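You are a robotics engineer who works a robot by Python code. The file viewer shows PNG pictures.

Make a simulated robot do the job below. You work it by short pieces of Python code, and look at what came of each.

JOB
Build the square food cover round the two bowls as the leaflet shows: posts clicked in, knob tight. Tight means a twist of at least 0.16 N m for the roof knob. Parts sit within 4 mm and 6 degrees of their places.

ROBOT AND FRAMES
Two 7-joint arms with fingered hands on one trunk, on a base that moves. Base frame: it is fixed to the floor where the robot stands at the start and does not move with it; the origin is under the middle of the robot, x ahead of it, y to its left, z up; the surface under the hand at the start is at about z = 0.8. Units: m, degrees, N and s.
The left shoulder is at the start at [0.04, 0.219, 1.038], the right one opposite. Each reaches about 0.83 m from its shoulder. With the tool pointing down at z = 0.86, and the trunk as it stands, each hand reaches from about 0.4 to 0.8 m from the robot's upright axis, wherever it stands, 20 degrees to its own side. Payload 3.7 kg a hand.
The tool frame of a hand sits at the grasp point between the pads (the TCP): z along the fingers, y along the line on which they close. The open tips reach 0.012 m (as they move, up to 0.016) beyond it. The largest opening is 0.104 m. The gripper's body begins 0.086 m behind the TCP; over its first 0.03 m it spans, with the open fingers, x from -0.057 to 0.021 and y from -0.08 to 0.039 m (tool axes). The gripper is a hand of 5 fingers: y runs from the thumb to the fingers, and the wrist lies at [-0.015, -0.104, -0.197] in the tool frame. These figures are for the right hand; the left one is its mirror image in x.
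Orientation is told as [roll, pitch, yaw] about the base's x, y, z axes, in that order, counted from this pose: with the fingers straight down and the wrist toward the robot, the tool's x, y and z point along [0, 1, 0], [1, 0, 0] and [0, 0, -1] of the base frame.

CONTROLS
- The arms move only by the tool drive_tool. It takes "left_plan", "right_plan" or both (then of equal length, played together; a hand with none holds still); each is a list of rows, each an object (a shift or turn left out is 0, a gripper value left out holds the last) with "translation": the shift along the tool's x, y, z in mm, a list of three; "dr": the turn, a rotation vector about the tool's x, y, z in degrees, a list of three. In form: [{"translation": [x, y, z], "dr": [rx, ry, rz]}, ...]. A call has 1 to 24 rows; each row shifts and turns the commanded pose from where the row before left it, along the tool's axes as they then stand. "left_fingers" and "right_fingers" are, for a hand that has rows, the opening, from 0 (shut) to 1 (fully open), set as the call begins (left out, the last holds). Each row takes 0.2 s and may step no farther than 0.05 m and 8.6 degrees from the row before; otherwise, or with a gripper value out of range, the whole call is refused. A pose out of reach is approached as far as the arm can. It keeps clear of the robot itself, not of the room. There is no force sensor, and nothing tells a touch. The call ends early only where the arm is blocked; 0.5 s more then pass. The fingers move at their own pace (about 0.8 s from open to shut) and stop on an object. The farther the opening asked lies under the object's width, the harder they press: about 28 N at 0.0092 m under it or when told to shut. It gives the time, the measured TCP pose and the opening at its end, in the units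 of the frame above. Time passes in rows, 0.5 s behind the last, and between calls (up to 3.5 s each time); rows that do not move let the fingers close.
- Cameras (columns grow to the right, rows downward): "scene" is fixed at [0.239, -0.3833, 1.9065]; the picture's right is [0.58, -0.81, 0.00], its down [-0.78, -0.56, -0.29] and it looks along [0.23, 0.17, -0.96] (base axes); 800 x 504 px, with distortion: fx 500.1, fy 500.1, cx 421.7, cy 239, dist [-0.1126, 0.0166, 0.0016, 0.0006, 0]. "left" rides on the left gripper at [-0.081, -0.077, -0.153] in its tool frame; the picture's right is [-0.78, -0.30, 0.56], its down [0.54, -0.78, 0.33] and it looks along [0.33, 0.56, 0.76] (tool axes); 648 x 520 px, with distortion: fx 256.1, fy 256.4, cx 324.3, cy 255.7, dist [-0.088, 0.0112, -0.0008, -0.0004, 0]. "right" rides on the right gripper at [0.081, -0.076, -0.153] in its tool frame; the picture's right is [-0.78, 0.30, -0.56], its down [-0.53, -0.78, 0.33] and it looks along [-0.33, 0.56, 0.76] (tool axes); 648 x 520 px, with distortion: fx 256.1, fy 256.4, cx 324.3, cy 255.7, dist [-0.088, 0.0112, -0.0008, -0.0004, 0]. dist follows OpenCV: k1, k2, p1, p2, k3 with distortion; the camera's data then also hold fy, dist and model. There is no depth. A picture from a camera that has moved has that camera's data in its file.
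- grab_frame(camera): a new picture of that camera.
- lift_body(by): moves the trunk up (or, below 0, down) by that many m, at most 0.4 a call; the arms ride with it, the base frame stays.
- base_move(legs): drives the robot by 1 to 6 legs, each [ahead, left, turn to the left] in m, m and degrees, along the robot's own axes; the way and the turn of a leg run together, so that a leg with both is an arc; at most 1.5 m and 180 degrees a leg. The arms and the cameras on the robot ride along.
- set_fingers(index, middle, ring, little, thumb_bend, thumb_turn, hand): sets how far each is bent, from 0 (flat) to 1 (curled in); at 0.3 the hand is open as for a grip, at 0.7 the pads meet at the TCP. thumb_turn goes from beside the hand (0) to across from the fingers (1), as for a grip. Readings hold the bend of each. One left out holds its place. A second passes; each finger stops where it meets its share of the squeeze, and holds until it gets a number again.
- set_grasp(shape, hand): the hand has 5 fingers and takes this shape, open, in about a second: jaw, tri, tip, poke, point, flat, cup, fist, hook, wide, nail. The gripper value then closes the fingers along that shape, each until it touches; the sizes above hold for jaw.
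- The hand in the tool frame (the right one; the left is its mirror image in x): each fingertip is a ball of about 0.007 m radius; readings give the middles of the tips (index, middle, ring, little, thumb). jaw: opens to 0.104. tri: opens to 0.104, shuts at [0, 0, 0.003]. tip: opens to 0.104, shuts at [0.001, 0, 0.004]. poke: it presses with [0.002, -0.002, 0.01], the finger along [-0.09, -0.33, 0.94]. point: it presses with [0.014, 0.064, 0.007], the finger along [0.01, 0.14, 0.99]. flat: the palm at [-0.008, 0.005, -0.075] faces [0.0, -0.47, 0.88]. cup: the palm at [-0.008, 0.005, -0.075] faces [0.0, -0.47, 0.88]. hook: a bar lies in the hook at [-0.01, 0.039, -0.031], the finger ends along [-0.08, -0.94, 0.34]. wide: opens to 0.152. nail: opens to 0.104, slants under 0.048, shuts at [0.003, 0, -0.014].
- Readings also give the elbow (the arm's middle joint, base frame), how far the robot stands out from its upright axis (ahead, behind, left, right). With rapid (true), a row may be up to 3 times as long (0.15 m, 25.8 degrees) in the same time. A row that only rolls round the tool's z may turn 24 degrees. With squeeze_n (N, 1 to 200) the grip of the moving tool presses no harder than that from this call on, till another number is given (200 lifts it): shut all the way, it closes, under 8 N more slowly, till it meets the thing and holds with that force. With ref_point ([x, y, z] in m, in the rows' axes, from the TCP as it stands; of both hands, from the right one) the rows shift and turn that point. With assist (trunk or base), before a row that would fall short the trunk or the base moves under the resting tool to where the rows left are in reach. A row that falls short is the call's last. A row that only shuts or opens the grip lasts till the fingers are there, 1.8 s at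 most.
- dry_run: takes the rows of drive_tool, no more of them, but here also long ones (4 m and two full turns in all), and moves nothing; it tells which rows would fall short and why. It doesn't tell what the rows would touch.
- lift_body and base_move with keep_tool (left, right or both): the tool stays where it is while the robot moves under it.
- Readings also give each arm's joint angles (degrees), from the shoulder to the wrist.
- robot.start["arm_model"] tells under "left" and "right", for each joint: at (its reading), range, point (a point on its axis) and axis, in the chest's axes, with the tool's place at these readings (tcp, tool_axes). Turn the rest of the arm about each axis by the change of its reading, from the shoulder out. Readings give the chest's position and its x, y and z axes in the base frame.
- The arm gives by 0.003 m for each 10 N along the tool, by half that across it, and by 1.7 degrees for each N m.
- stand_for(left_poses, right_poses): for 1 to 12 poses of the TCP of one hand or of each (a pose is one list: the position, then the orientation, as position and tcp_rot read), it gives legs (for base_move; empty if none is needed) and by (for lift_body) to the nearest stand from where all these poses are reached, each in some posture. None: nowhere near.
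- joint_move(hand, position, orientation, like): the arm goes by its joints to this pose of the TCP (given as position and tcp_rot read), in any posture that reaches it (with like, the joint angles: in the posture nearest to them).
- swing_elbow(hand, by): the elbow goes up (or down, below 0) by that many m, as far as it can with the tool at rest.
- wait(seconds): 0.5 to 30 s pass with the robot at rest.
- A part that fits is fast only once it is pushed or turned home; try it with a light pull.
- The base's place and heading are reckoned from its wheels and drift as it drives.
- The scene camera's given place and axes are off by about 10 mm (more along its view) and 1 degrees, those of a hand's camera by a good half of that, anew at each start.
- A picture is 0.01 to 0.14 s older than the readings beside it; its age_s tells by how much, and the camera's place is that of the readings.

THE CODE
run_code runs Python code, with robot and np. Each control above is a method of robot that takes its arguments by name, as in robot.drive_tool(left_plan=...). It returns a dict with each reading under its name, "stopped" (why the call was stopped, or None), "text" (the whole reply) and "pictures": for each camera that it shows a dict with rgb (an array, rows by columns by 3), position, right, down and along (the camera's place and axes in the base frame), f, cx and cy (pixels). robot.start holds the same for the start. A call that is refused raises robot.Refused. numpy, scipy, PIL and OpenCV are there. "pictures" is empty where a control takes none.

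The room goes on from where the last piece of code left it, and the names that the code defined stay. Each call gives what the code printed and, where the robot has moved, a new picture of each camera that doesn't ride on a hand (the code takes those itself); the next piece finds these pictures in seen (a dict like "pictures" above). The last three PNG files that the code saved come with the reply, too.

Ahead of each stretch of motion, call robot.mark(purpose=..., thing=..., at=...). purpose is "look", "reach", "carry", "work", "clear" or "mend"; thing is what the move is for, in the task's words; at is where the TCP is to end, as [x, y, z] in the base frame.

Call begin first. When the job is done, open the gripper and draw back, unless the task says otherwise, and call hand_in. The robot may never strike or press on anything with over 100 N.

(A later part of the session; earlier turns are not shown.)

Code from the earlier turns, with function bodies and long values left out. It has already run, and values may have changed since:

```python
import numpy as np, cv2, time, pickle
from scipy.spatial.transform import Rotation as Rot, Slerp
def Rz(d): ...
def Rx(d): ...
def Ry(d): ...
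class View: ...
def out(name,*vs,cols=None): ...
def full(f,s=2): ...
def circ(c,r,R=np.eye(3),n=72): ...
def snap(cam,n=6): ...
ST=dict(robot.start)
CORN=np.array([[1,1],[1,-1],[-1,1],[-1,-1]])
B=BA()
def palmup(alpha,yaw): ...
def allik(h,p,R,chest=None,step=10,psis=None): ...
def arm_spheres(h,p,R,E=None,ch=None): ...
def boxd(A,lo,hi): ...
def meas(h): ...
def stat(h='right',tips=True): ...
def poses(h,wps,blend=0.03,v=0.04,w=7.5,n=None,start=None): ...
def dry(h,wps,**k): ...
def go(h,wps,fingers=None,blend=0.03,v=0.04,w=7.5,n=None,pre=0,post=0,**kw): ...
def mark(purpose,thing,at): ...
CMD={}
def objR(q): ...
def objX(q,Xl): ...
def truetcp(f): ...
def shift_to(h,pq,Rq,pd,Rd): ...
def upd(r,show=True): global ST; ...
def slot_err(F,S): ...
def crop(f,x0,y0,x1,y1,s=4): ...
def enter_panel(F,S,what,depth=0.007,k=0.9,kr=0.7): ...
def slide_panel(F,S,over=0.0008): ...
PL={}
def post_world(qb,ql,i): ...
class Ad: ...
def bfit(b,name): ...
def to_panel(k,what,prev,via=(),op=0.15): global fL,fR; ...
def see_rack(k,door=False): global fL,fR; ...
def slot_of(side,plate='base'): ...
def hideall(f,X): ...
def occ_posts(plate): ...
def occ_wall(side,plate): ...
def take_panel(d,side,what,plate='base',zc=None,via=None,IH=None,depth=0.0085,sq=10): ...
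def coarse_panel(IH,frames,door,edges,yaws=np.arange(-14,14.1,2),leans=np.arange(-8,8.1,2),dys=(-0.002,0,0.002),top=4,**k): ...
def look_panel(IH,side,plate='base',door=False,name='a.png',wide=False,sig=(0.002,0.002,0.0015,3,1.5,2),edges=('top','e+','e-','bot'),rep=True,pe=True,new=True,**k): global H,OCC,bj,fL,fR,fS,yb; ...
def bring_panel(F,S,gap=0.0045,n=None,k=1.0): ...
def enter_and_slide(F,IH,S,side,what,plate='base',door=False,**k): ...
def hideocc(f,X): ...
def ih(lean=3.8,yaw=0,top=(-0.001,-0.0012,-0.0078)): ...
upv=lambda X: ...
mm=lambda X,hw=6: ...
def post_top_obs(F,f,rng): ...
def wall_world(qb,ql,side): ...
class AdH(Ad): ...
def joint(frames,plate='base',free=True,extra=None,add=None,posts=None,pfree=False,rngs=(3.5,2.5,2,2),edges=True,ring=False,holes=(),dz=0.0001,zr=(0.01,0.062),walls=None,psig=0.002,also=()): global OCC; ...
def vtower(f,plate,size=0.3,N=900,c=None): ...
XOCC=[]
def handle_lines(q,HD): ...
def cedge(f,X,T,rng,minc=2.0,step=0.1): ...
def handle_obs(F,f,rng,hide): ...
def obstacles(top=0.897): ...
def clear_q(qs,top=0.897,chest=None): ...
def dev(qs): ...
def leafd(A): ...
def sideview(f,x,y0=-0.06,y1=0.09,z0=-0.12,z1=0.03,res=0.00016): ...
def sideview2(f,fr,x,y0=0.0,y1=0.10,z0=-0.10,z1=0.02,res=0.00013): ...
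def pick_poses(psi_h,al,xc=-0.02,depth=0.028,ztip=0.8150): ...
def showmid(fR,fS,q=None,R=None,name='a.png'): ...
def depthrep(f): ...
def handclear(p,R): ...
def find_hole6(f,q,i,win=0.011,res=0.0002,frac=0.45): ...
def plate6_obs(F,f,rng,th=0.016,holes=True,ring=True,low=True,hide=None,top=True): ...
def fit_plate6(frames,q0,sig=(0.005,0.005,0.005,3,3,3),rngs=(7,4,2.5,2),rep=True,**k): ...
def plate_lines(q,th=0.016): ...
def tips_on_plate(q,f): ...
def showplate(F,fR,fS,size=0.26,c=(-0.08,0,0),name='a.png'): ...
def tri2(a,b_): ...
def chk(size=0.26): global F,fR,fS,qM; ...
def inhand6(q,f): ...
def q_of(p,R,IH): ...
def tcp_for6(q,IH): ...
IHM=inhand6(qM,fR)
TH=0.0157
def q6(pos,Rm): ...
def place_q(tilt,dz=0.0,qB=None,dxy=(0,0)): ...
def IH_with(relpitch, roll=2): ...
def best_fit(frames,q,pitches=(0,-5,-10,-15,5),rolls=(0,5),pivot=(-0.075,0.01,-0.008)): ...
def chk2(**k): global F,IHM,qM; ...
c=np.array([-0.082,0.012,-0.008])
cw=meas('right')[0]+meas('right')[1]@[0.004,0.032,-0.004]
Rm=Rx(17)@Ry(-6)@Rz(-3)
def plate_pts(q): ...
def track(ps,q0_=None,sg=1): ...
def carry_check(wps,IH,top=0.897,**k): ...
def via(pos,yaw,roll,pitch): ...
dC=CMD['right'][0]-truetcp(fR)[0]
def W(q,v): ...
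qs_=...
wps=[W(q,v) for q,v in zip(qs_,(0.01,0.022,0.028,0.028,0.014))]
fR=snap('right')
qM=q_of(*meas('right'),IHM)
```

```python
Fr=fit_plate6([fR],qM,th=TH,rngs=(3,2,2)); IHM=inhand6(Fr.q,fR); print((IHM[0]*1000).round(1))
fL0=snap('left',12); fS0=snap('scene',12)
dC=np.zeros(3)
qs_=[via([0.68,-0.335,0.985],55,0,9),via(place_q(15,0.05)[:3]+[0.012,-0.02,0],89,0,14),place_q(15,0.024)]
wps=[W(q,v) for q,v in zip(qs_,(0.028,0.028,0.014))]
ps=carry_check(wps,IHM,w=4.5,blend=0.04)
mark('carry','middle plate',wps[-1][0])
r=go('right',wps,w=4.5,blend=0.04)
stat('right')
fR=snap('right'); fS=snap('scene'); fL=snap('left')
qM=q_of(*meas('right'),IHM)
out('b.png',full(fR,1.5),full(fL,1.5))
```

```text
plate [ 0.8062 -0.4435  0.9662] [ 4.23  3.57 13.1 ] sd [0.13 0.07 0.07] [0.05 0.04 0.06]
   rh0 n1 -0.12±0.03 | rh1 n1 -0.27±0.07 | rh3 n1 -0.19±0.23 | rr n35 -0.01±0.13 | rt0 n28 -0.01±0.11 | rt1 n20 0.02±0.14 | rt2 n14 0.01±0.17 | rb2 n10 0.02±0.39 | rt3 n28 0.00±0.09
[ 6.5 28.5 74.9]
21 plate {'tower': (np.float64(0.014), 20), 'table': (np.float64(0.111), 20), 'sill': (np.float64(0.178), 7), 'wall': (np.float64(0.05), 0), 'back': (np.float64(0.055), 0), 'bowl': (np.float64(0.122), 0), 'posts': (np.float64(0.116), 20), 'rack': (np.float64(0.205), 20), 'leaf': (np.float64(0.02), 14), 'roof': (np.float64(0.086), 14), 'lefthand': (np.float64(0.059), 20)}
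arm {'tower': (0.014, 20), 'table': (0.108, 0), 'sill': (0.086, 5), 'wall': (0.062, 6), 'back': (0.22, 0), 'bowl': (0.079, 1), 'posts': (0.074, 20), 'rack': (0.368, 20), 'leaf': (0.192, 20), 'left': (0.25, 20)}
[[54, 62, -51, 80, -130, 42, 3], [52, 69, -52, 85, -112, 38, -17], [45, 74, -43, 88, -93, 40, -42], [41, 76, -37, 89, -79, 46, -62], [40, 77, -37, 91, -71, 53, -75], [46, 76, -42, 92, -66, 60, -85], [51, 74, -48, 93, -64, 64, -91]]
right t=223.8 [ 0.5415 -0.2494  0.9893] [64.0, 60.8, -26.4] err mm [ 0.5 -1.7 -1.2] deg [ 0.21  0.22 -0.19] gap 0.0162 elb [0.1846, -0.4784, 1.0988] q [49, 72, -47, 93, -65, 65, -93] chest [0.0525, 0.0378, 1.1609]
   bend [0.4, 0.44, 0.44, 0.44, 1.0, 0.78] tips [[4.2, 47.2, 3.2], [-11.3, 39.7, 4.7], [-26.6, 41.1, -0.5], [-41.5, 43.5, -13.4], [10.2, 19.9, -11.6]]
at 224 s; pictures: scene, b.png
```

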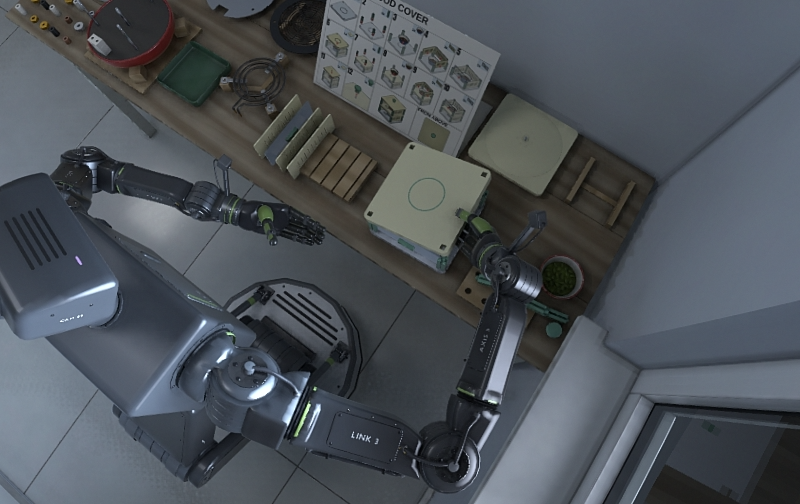

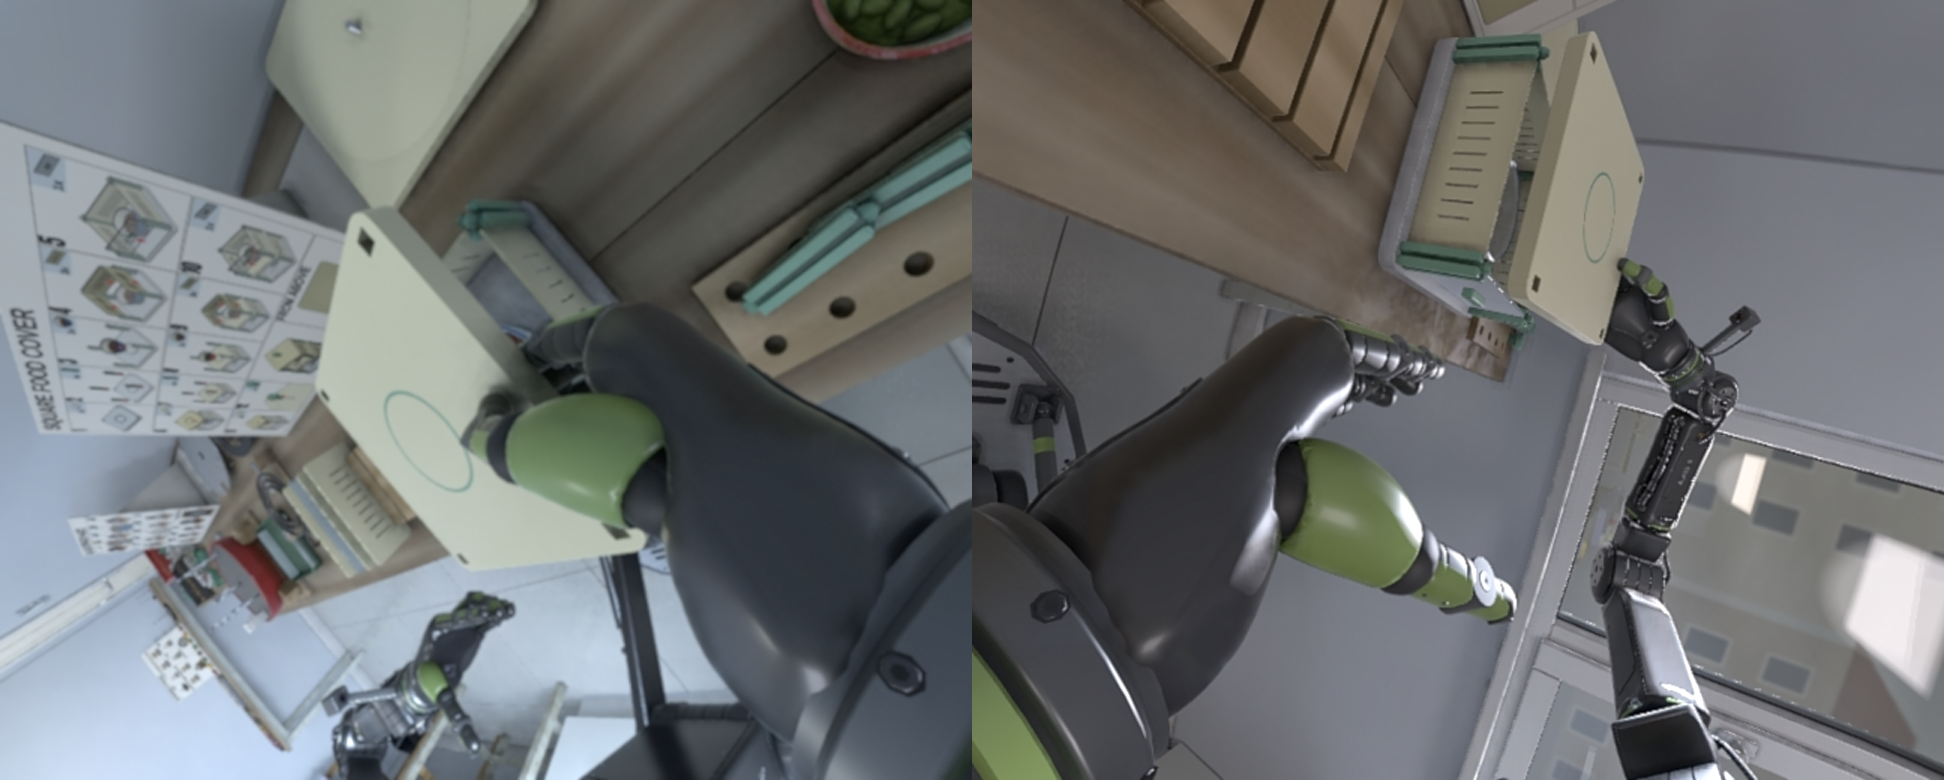

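```python
code='''
def look_plate(frames,qM,name='m6',free=True,rep=True,rngs=(4,3,2,2),lower='base',show=True,scene_w=True):
    global XOCC
    XOCC=[(objX(qM,[0,0,-TH/2]),objR(qM),np.array([0.102,0.102,TH/2+0.002]))]
    def add(b,f,r):
        A=Ad(b,name,[name],lambda q:q)
        plate6_obs(A,f,r if f['cam']!='scene' else min(r,2.5),th=TH)
    b=joint(frames,lower,free=free,extra={name:(qM,[0.004,0.004,0.004,2,2,2])},add=add,rngs=rngs,psig=0.001)
    XOCC=[]; q=b.P[name].copy(); B.P[lower][2]=ZP[lower]
    if rep:
        print('plate',q[:3].round(4),q[3:].round(2),'sd',(b.sd[name][:3]*1000).round(2),lower,B.P[lower].round(4))
        for f in frames:
            if 'fd' in f: print(' ',f['cam'],'fd',(f['fd'][:3]*1000).round(1),np.degrees(f['fd'][3:]).round(2),'obs',sum(len(o[3]) for (i,k),o in b.obs.items() if i==f['id'] and not k.startswith(name)))
    return q,b
def pegs(lower='base'):
    return np.array([objX(post_world(B.P[lower],PL.get('%sP%d'%(lower,i),np.zeros(5)),i),[0,0,0.07]) for i in range(4)])
def sock_err(q,lower='base',th=None):
    S=objX(q,np.c_[CORN*0.087,-(th or TH)*np.ones(4)]); P=pegs(lower); o={}
    for i in range(4):
        j=np.argmin(np.linalg.norm(S[:,:2]-P[i,:2],axis=1)); o[i]=((S[j]-P[i])@Rz(B.P[lower][3]))
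    print('socket-peg mm',{['FL','FR','NL','NR'][i]:(v*1000).round(1).tolist() for i,v in o.items()}); return o
def vplate(f,q,lower='base',size=0.32,N=950,c=None):
    v=vtower(f,lower,size,N,c=B.P[lower][:3]+[0,0,0.075] if c is None else c)
    L=plate_lines(q,TH); return v.lines(L[:2]+L[3:]).dots(pegs(lower)+[0,0,0.008],(255,0,255))
ZP={'base':0.8182}
'''
open('lib20.py','w').write(code); exec(compile(code,'/workdir/runs/start0/lib20.py','exec'))
qM,b=look_plate([fS,fR,fL],qM); e=sock_err(qM); tips_on_plate(qM,fR)
IHM=inhand6(qM,fR); print('in hand',(IHM[0]*1000).round(1),np.degrees(Rot.from_matrix(palmup(0,0)@IHM[1]).as_euler('XYZ')).round(1))
b.report()
out('a.png',vplate(fL,qM),vplate(fR,qM))
out('b.png',vplate(fS,qM))
```

```text
plate [ 0.5611 -0.1836  0.9516] [-14.82  -1.44  95.57] sd [0.13 0.11 0.2 ] base [ 0.5639 -0.1885  0.8182  4.5528]
  right fd [ 0.3 -0.9  0.4] [-0.17  0.14 -0.03] obs 73
  left fd [-0.7  0.7 -0.9] [ 0.18  0.02 -0.06] obs 152
socket-peg mm {'FL': [-4.1, 0.1, 25.8], 'FR': [-0.2, 5.4, 70.5], 'NL': [-4.3, -3.6, 25.9], 'NR': [-0.9, 2.6, 70.6]}
tips depth,lat,z: [[29.3, 2.3, -20.9], [33.5, 19.0, -20.4], [30.7, 33.0, -28.1], [20.2, 47.4, -36.9], [14.6, 10.4, 5.9]]
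in hand [ 3.7 27.  74.4] [24.2  2.2  8.9]
(270, 'scene') {'m6r': (36, 0.15), 'm6t0': (28, 0.15), 'm6t3': (28, 0.15)}
(269, 'right') {'leaf': (62, 0.11), 'baseP1g+0-1': (13, 0.01), 'baseWrightsl': (12, 0.16), 'baseWrighttop': (7, 0.14), 'baseWbacksl': (10, 0.1), 'm6r': (35, 0.15), 'm6t0': (27, 0.15), 'm6t1': (19, 0.14), 'm6t2': (14, 0.02), 'm6b2': (12, 0.15), 'm6t3': (27, 0.15)}
(271, 'left') {'baseP0g+0+1': (14, 0.14), 'baseP0s-1': (14, 0.15), 'baseP2g+0+1': (14, 0.45), 'baseP2s-1': (14, 0.37), 'baseP3s+1': (10, 0.37), 'baseWbacksl': (12, 0.23), 'baseWleftsl': (54, 0.14), 'baseWlefttop': (20, 0.37), 'm6r': (14, 0.15), 'm6t0': (28, 0.14), 'm6b0': (20, 0.45), 'm6t2': (23, 0.15), 'm6t3': (28, 0.1)}
at 224 s; pictures: a.png, b.png
```

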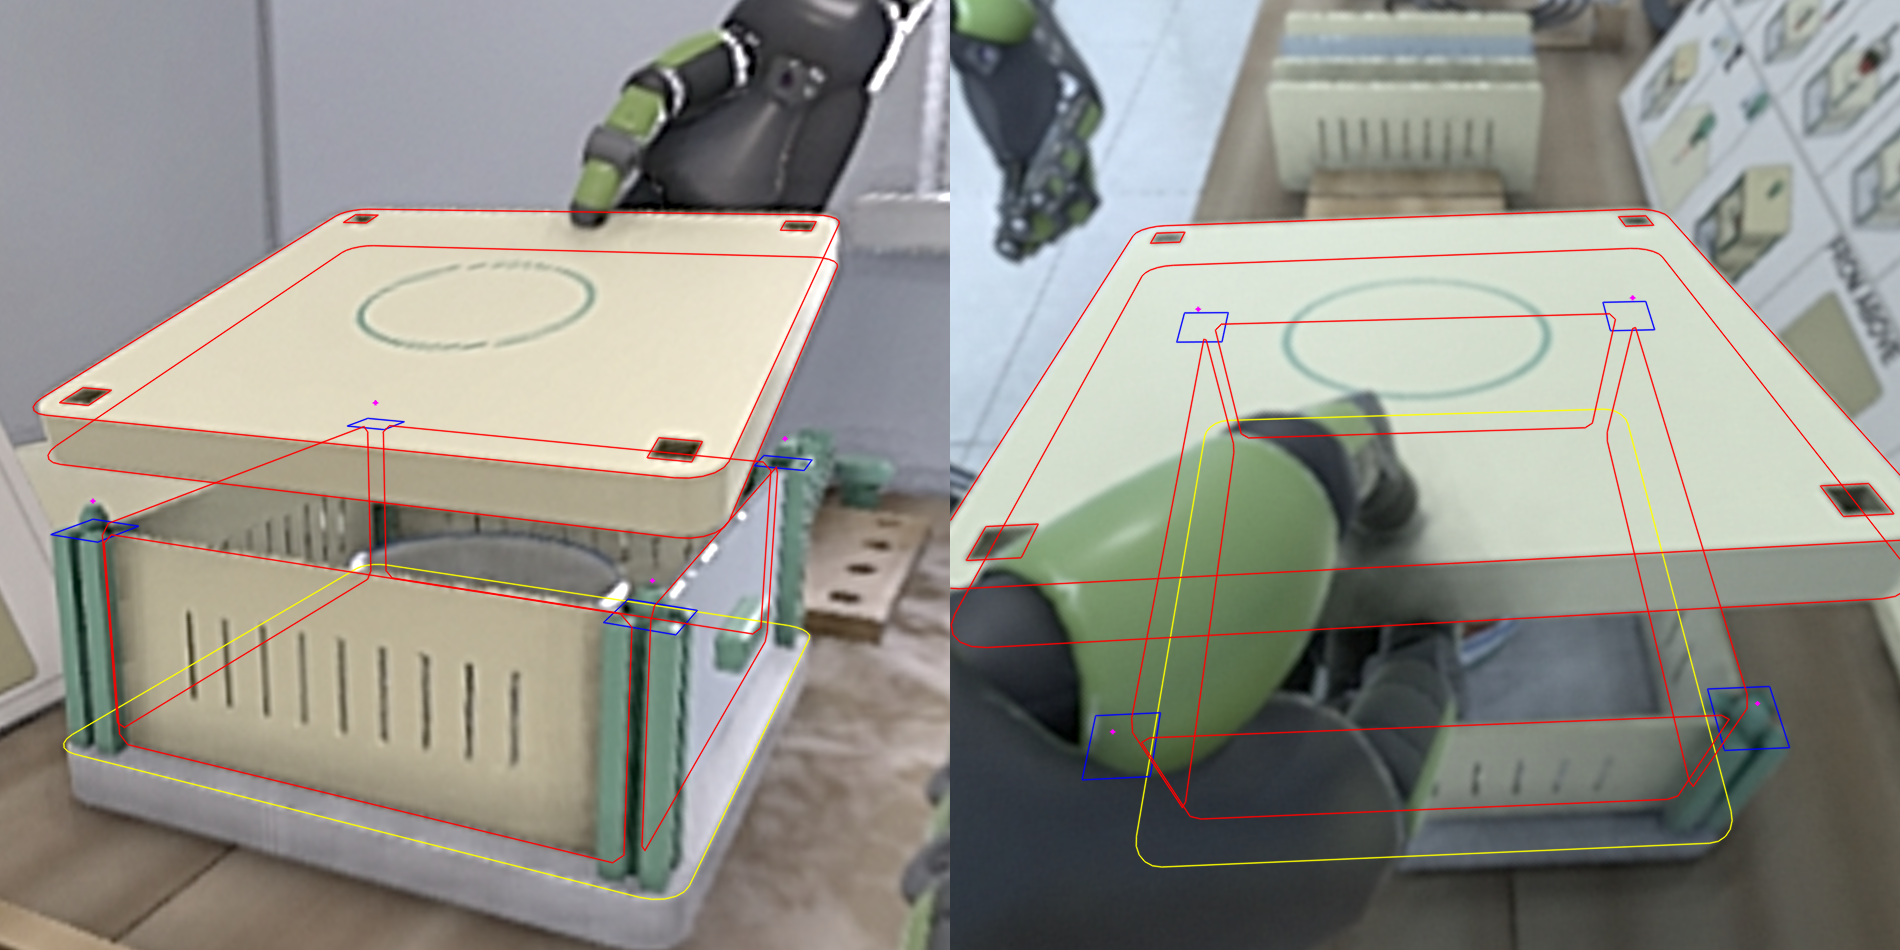

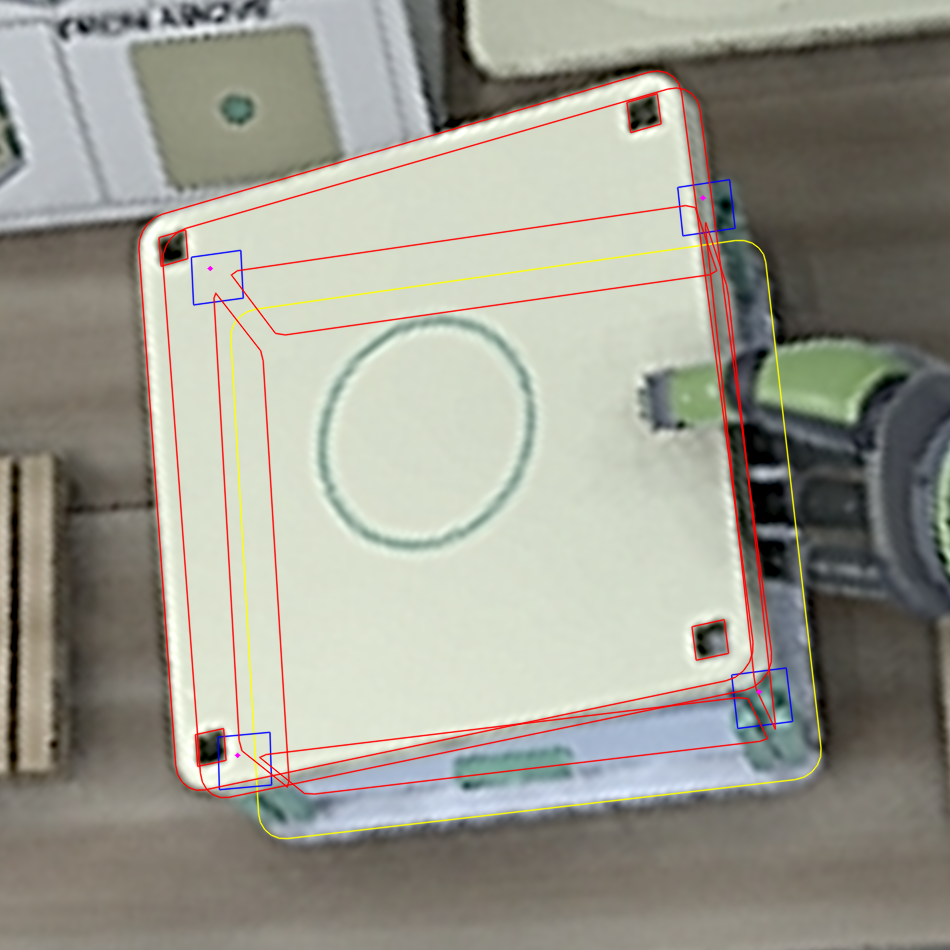

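```python
def finger_caps(T):
    C=[]
    for i in range(4):
        t=np.array(T[i]); k=(0.059-t[1])/0.018  # 0 open .. 1 at bend 0.44
        dip=t+[0,0.004+0.008*k,-0.015+0.002*k]; pip=np.array([t[0]*1.05,0.054-0.005*k,t[2]-0.036+0.002*k]); mcp=np.array([t[0]*1.1,0.036,-0.072-(0.01 if i==3 else 0)])
        for a,b_,r in((t,dip,0.0085),(dip,pip,0.0095),(pip,mcp,0.0105)):
            C+=[np.r_[a*(1-s)+b_*s,r,i] for s in np.linspace(0,1,5)]
    return np.array(C)
def finger_clear(p,R,T,lower='base'):
    C=finger_caps(T); X=(p+C[:,:3]@R.T-B.P[lower][:3])@Rz(B.P[lower][3]); A=np.c_[X,C[:,3]]
    w=[boxd(A[C[:,4]==i],[-0.083,-0.0885,0],[0.083,-0.0855,0.069]) for i in range(4)]
    ps=min(boxd(A,[sx-0.009,-0.096,0],[sx+0.009,-0.078,0.078]) for sx in(-0.087,0.087))
    return (np.array(w)*1000).round(1),round(ps*1000,1)
Tt=ST['right_fingertips']
for tilt in (11,12,13,14,15,16):
    p,R=tcp_for6(place_q(tilt),IHM); print(tilt,p.round(4),finger_clear(p,R,Tt))
print(pegs().round(4))
v=View(fL,pegs()[0]+[0,0,0.005],0.06,900,sharp=0.8); v2=View(fR,pegs()[1]+[0,0,0.0],0.06,900,sharp=0.8)
for vv,i in((v,0),(v2,1)):
    vv.line(circ(pegs()[i],0.004),(255,0,0)).line(circ(pegs()[i]+[0,0,0.008],0.001),(255,0,0))
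out('a.png',v,v2)
```

```text
11 [ 0.543  -0.2527  0.9556] (array([12.2,  9.6,  2.3,  0.4]), np.float64(21.6))
12 [ 0.5429 -0.2515  0.9584] (array([15.3, 12.6,  5.5,  2.7]), np.float64(21.8))
13 [ 0.5428 -0.2503  0.9611] (array([18.5, 15.7,  8.6,  5.4]), np.float64(22.4))
14 [ 0.5427 -0.2491  0.9638] (array([21.6, 18.7, 11.8,  8.3]), np.float64(23.3))
15 [ 0.5426 -0.2478  0.9665] (array([24.8, 21.8, 15. , 11.3]), np.float64(24.4))
16 [ 0.5425 -0.2464  0.9692] (array([28. , 24.9, 18.1, 14.4]), np.float64(25.8))
[[ 0.6438 -0.095   0.8882]
 [ 0.6571 -0.2679  0.8882]
 [ 0.4705 -0.1087  0.8882]
 [ 0.4845 -0.2825  0.8882]]
at 224 s; pictures: a.png
```

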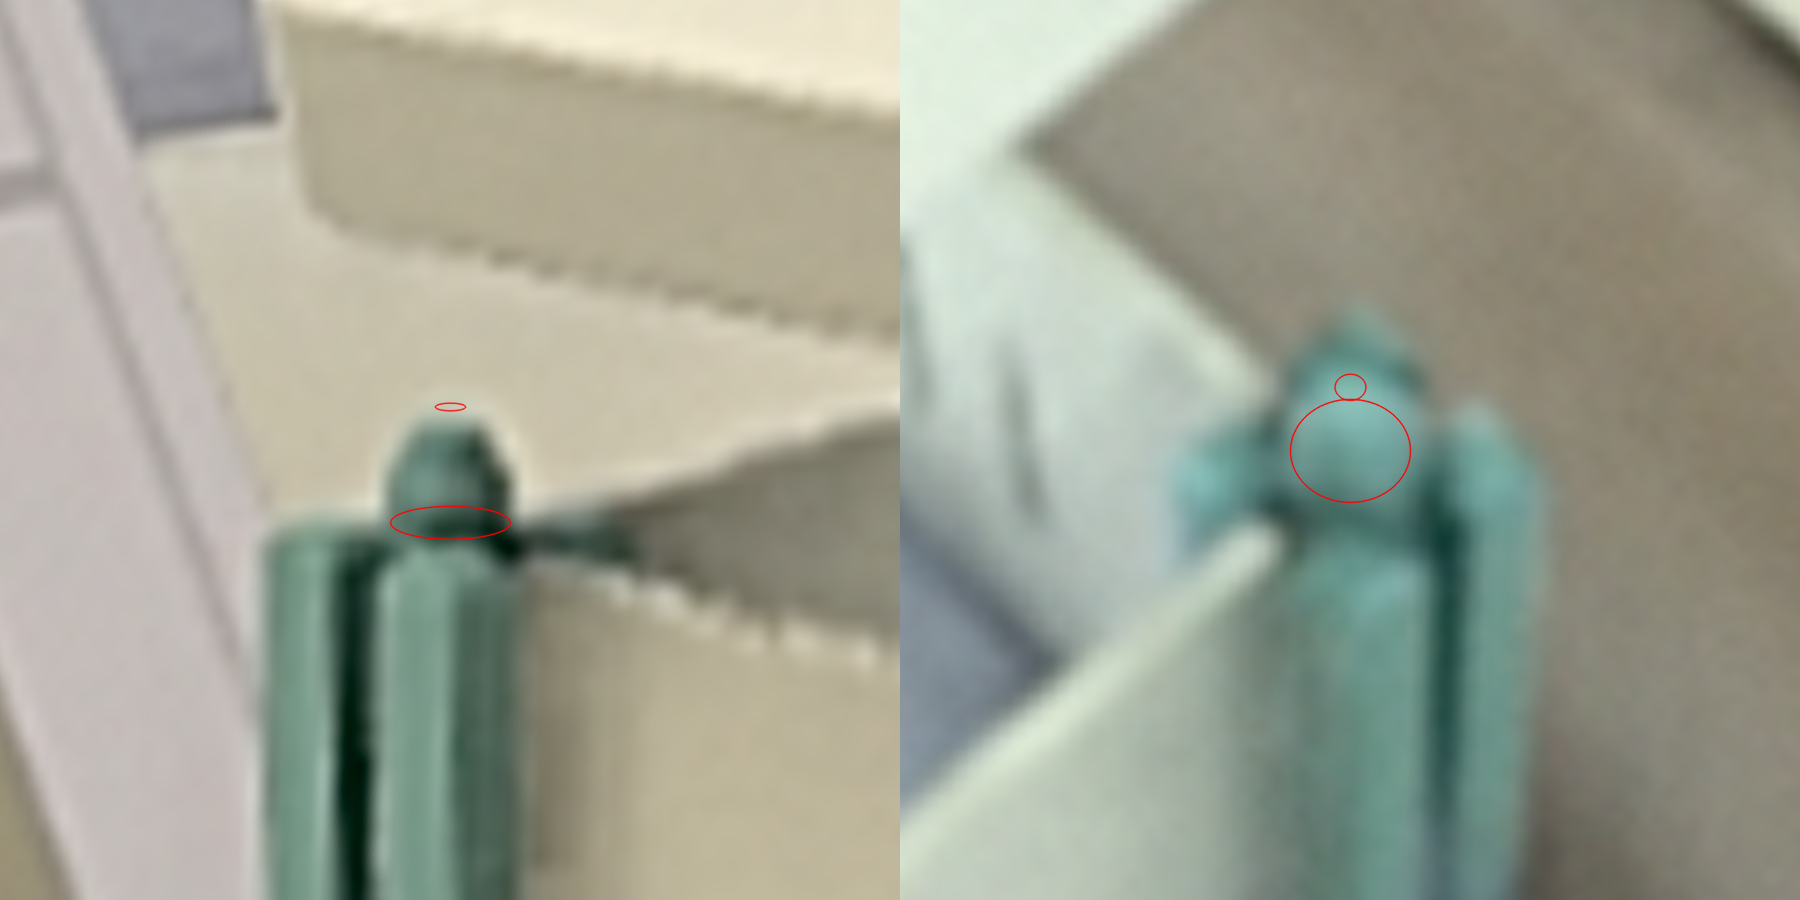

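```python
def place_on(tilt,dz=0.0,lower='base',th=None):
    P=pegs(lower); m=(P[0]+P[2])/2; yw=np.degrees(np.arctan2(*(P[0]-P[2])[[1,0]]))
    Rm=Rz(yw+90)@Ry(tilt); return q6(m+[0,0,0.009*np.tan(np.radians(tilt))+dz]-Rm@[0.087,0,-(th or TH)],Rm)
qd=place_on(13.5,0.008); wa=shift_to('right',qM[:3],objR(qM),qd[:3],objR(qd))
qd0=place_on(13.5,0.0); mark('carry','middle plate',wa[0]-[0,0,0.008])
r=go('right',[wa+(0.007,)],w=2)
def plook(show=True,lower='base',q=None):
    global fR,fS,fL,qM,IHM,b,e
    stat('right')
    fR=snap('right'); fS=snap('scene'); fL=snap('left')
    qM,b=look_plate([fS,fR,fL],q_of(*meas('right'),IHM) if q is None else q,lower=lower); e=sock_err(qM,lower); tips_on_plate(qM,fR)
    IHM=inhand6(qM,fR); print('in hand',(IHM[0]*1000).round(1),np.degrees(Rot.from_matrix(palmup(0,0)@IHM[1]).as_euler('XYZ')).round(1),'clear',finger_clear(*truetcp(fR),ST['right_fingertips'],lower))
    if show: out('a.png',vplate(fL,qM,lower),vplate(fR,qM,lower))
plook()
```

```text
right t=225.1 [ 0.5416 -0.2478  0.9716] [66.7, 61.4, -25.4] err mm [-0.5 -0.7  0.3] deg [ 0.26  0.1  -0.33] gap 0.0162 elb [0.1805, -0.4792, 1.0915] q [46, 72, -47, 93, -64, 62, -95] chest [0.0524, 0.0378, 1.1609]
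   bend [0.4, 0.44, 0.44, 0.44, 1.0, 0.78] tips [[4.2, 47.2, 3.2], [-11.3, 39.7, 4.7], [-26.6, 41.1, -0.5], [-41.5, 43.5, -13.4], [10.2, 19.9, -11.6]]
plate [ 0.5637 -0.1819  0.9349] [-13.49  -0.99  94.17] sd [0.13 0.11 0.18] base [ 0.5634 -0.1885  0.8182  4.4419]
  right fd [ 0.7 -2.3  0.1] [-0.18  0.12 -0.12] obs 76
  left fd [-0.8  0.1 -0.2] [ 0.12  0.02 -0.07] obs 133
socket-peg mm {'FL': [1.0, 0.3, 11.1], 'FR': [0.9, 4.5, 51.8], 'NL': [0.8, 0.7, 11.1], 'NR': [0.2, 5.9, 51.8]}
tips depth,lat,z: [[28.3, 2.7, -20.9], [32.5, 19.4, -20.4], [29.7, 33.4, -28.2], [19.2, 47.8, -37.0], [13.6, 10.8, 5.8]]
in hand [ 3.9 27.2 75.5] [24.4  2.3  8.9] clear (array([29.3, 26.2, 19.4, 15.4]), np.float64(26.3))
at 225 s; pictures: scene, a.png
```

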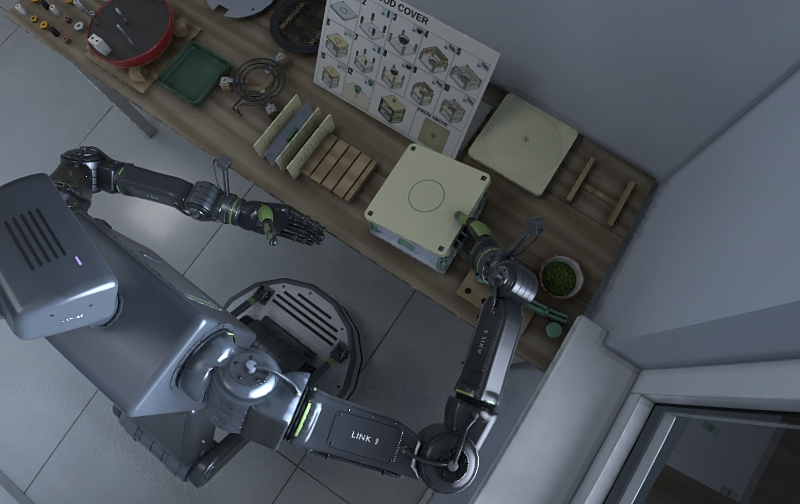

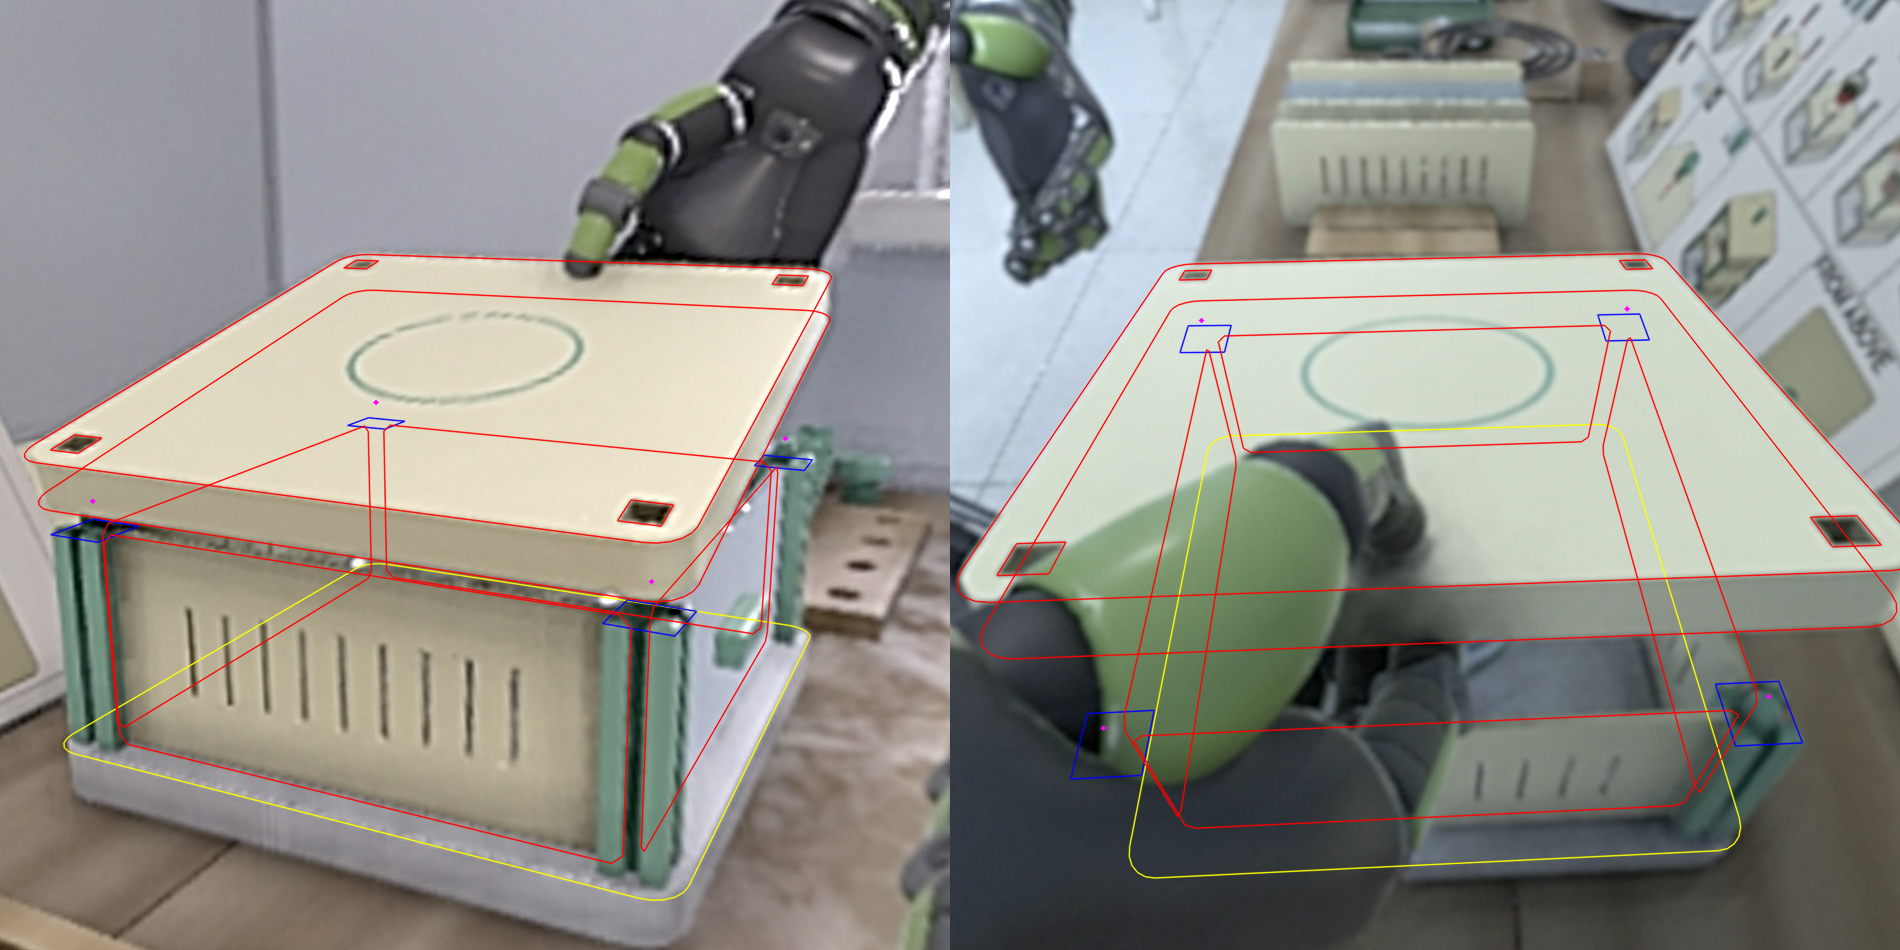

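```python
qd=place_on(13.3,-0.0003); wa=shift_to('right',qM[:3],objR(qM),qd[:3],objR(qd))
r=go('right',[wa+(0.004,)],w=2)
plook()
```

```text
right t=226.1 [ 0.5419 -0.2487  0.9611] [66.7, 61.4, -25.4] err mm [ 0.3 -0.7 -0.3] deg [ 0.03  0.09 -0.47] gap 0.0162 elb [0.178, -0.4771, 1.0945] q [47, 73, -50, 92, -63, 60, -96] chest [0.0516, 0.0374, 1.1603]
   bend [0.4, 0.44, 0.44, 0.44, 1.0, 0.78] tips [[4.2, 47.2, 3.2], [-11.3, 39.7, 4.7], [-26.6, 41.1, -0.5], [-41.5, 43.5, -13.4], [10.2, 19.9, -11.6]]
plate [ 0.563  -0.1829  0.9262] [-13.14  -0.87  94.45] sd [0.13 0.11 0.18] base [ 0.5634 -0.1885  0.8182  4.4268]
  right fd [ 0.8 -0.9  1. ] [-0.22  0.14 -0.04] obs 71
  left fd [-0.7  0.1 -0.2] [ 0.11  0.05 -0.05] obs 133
socket-peg mm {'FL': [-0.3, -0.1, 2.7], 'FR': [0.6, 3.9, 42.3], 'NL': [-0.4, -0.5, 3.2], 'NR': [-0.2, 4.5, 42.8]}
tips depth,lat,z: [[29.8, 1.8, -21.0], [34.0, 18.5, -20.5], [31.2, 32.5, -28.3], [20.8, 46.9, -37.1], [15.3, 10.1, 5.9]]
in hand [ 3.4 26.3 73.7] [24.5  1.9  9.1] clear (array([19.8, 16.9,  9.9,  6.5]), np.float64(23.3))
at 226 s; pictures: scene, a.png
```

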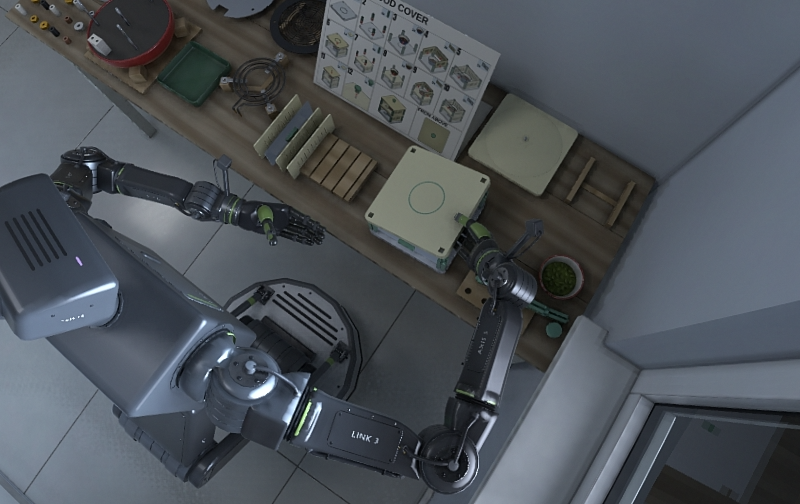

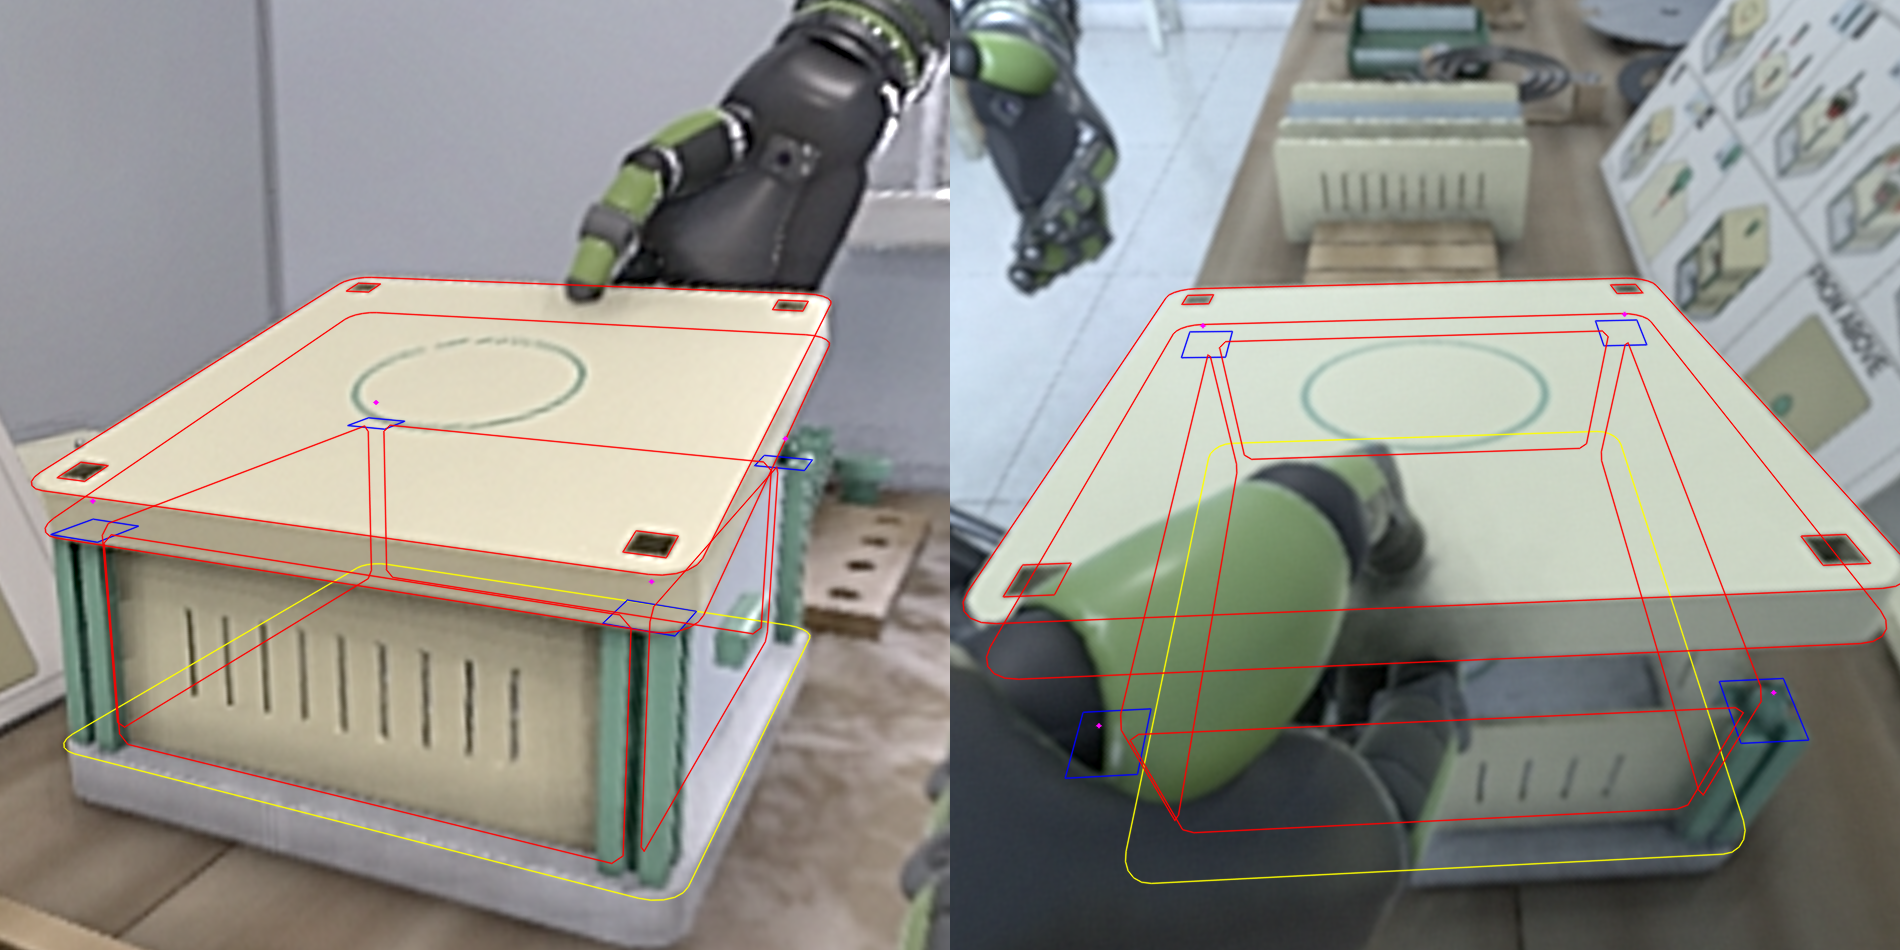

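```python
mark('carry','middle plate',CMD['right'][0])
r=upd(robot.set_fingers(hand='right',index=0.365,middle=0.42))
plook(q=qM)
```

```text
right t=227.3 [ 0.5415 -0.2485  0.9608] [67.0, 61.4, -24.6] err mm [-0.1 -0.5 -0.6] deg [0.16 0.03 0.07] gap 0.0316 elb [0.1811, -0.4778, 1.0965] q [47, 72, -50, 92, -62, 60, -97] chest [0.0514, 0.0374, 1.1603]
   bend [0.35, 0.42, 0.44, 0.45, 0.86, 0.83] tips [[6.1, 52.4, 1.5], [-10.8, 44.9, 4.3], [-26.6, 41.1, -0.5], [-43.4, 40.6, -12.1], [27.4, 14.6, -10.1]]
plate [ 0.5634 -0.1824  0.9249] [-12.4   -0.83  94.56] sd [0.13 0.11 0.18] base [ 0.5634 -0.1885  0.8182  4.4069]
  right fd [ 0.9 -1.7  0.7] [-0.17  0.22 -0.13] obs 65
  left fd [-0.6 -0.1 -0.3] [ 0.09  0.05 -0.05] obs 127
socket-peg mm {'FL': [0.0, 1.0, 2.3], 'FR': [1.2, 4.5, 39.8], 'NL': [-0.1, 0.3, 2.8], 'NR': [0.5, 4.7, 40.3]}
tips depth,lat,z: [[26.4, -0.9, -23.5], [32.0, 16.9, -23.6], [29.8, 33.4, -26.9], [20.8, 50.4, -33.7], [13.4, -2.5, 19.5]]
in hand [ 4.1 27.6 74.9] [24.7  1.3  8.7] clear (array([17.8, 13.7,  9.2,  5.5]), np.float64(20.9))
at 227 s; pictures: scene, a.png
```

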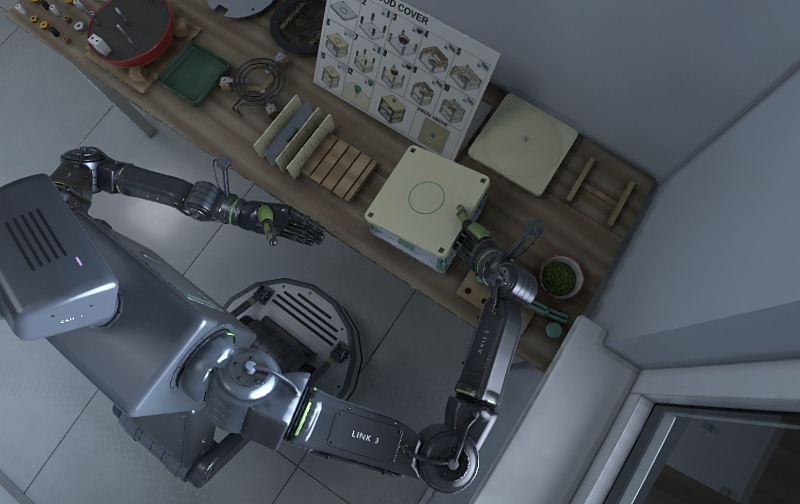

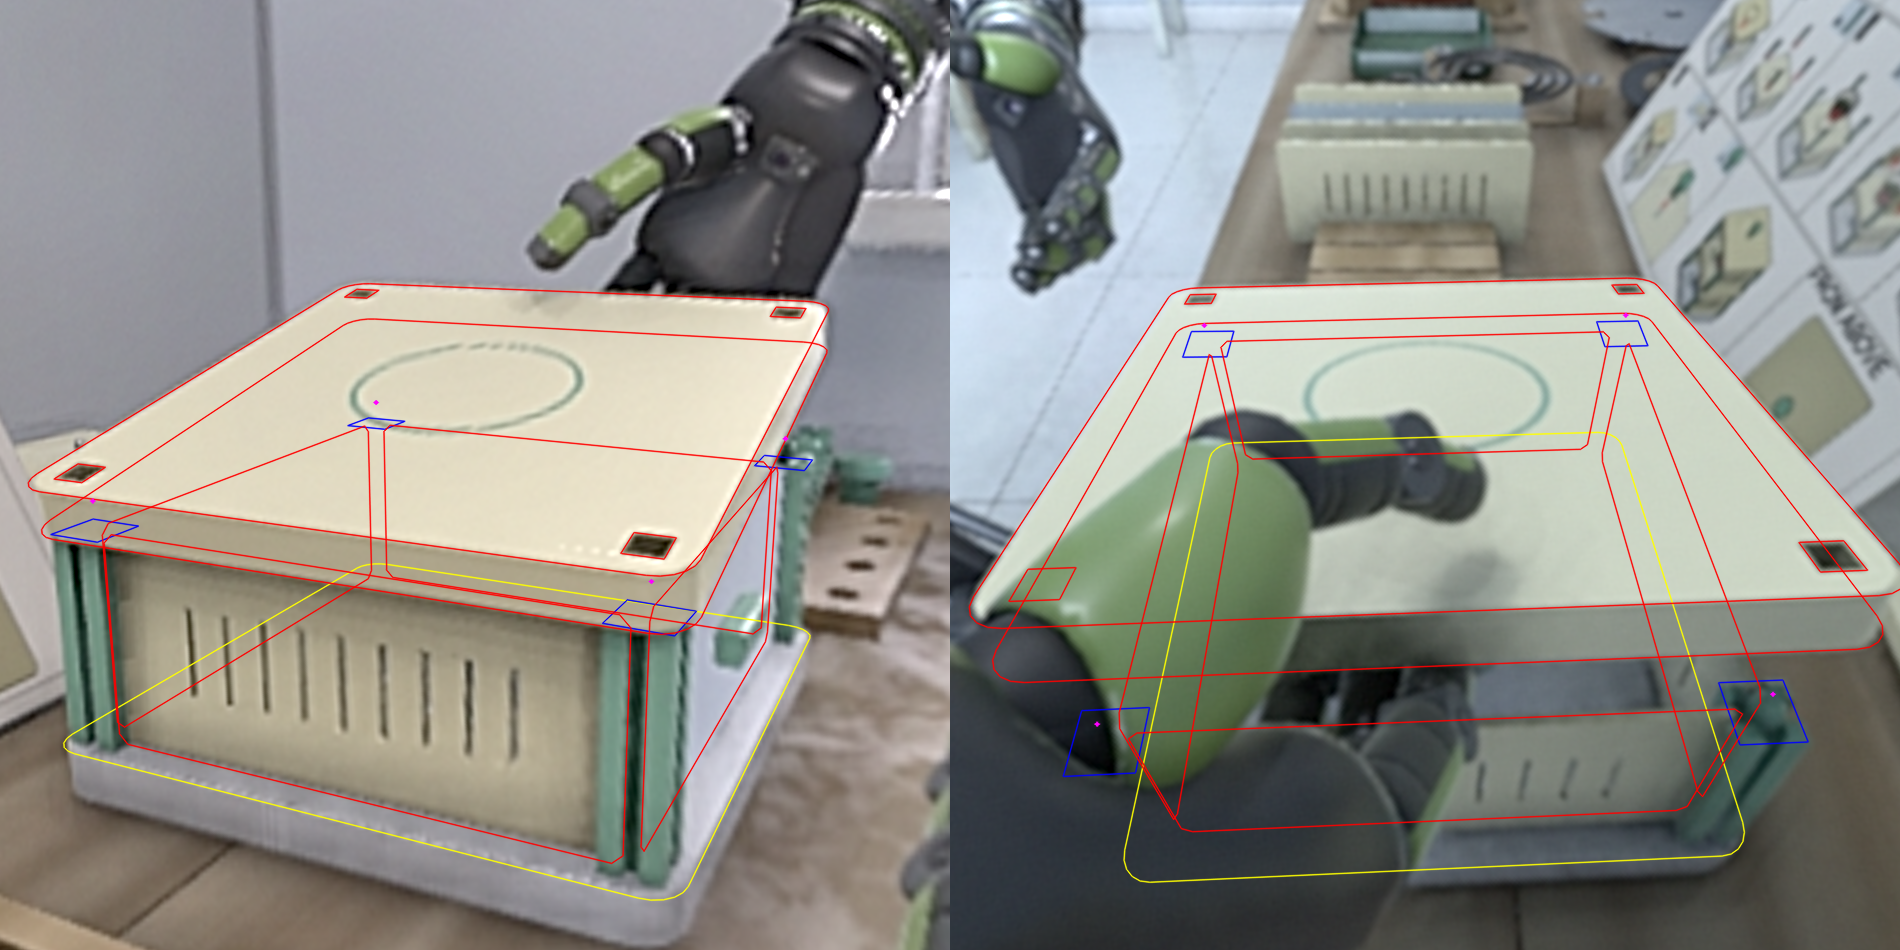

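```python
pT,RT=truetcp(fR); Tt=np.array(ST['right_fingertips']); tm=np.array([-0.011,0.0443,0.004]); dCm=CMD['right'][0]-pT
print('cerr',(pT-CMD['right'][0])*1000)
def hand_for(d,tilt,lat=0.017,gap=0.0075):
    q=place_on(tilt,0.0005*min(1,max(tilt,0)/10)) if tilt>0 else place_on(0,0.187*np.radians(tilt))
    return objX(q,[-0.1003+d,lat,-TH-gap])-RT@tm
print((hand_for(0.032,12.4)-pT)*1000)
for d,t in((0.032,12.4),(0.024,11.5),(0.018,10.3),(0.012,8.6),(0.008,7),(0.005,5.5),(0.003,4),(0.002,2),(0.001,0),(0.0,-2),(0.003,0),(0.004,2)):
    p=hand_for(d,t); A=arm_spheres('right',p,RT)
    print(d,t,p.round(4),finger_clear(p,RT,Tt),'posts %.3f'%boxd(A,*obstacles()['posts']),'table %.3f'%(A[:,2]-A[:,3]-0.8).min())
```

```text
cerr [ 0.7377 -2.1977  0.104 ]
[-0.2709 -0.4352 -0.31  ]
0.032 12.4 [ 0.5421 -0.2506  0.9612] (array([17.5, 13.4,  8.8,  5.3]), np.float64(20.6)) posts 0.051 table 0.081
0.024 11.5 [ 0.5427 -0.2588  0.9602] (array([17.3, 12.1,  8.4,  9.4]), np.float64(21.9)) posts 0.044 table 0.080
0.018 10.3 [ 0.5432 -0.2652  0.9577] (array([17.2, 11.1,  8.8, 10.2]), np.float64(21.0)) posts 0.038 table 0.077
0.012 8.6 [ 0.5437 -0.2717  0.9533] (array([14.3, 10.5,  8.8,  9.8]), np.float64(20.3)) posts 0.030 table 0.073
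0.008 7 [ 0.5441 -0.2761  0.9486] (array([11.2,  7.9,  6.6, 10.3]), np.float64(21.0)) posts 0.024 table 0.068
0.005 5.5 [ 0.5443 -0.2794  0.9439] (array([ 9.1,  4.9,  4.6, 11.8]), np.float64(22.1)) posts 0.018 table 0.063
0.003 4 [ 0.5445 -0.2816  0.9389] (array([ 7.7,  2.5,  3.9, 13.5]), np.float64(23.1)) posts 0.013 table 0.058
0.002 2 [ 0.5446 -0.2827  0.9321] (array([ 6.7,  1.3,  4.3, 14.6]), np.float64(23.6)) posts 0.008 table 0.052
0.001 0 [ 0.5446 -0.2835  0.9252] (array([ 7.5,  2.2,  5.2, 15.4]), np.float64(24.0)) posts 0.003 table 0.045
0.0 -2 [ 0.5447 -0.2845  0.9187] (array([ 8.5,  3.2,  6.2, 16.4]), np.float64(24.5)) posts -0.000 table 0.038
0.003 0 [ 0.5445 -0.2816  0.9252] (array([ 5.5,  0.2,  3.2, 13.4]), np.float64(23.0)) posts 0.005 table 0.045
0.004 2 [ 0.5444 -0.2807  0.932 ] (array([ 4.7, -0.7,  2.3, 12.6]), np.float64(22.7)) posts 0.009 table 0.051
at 227 s; pictures: none, as the robot has not moved
```

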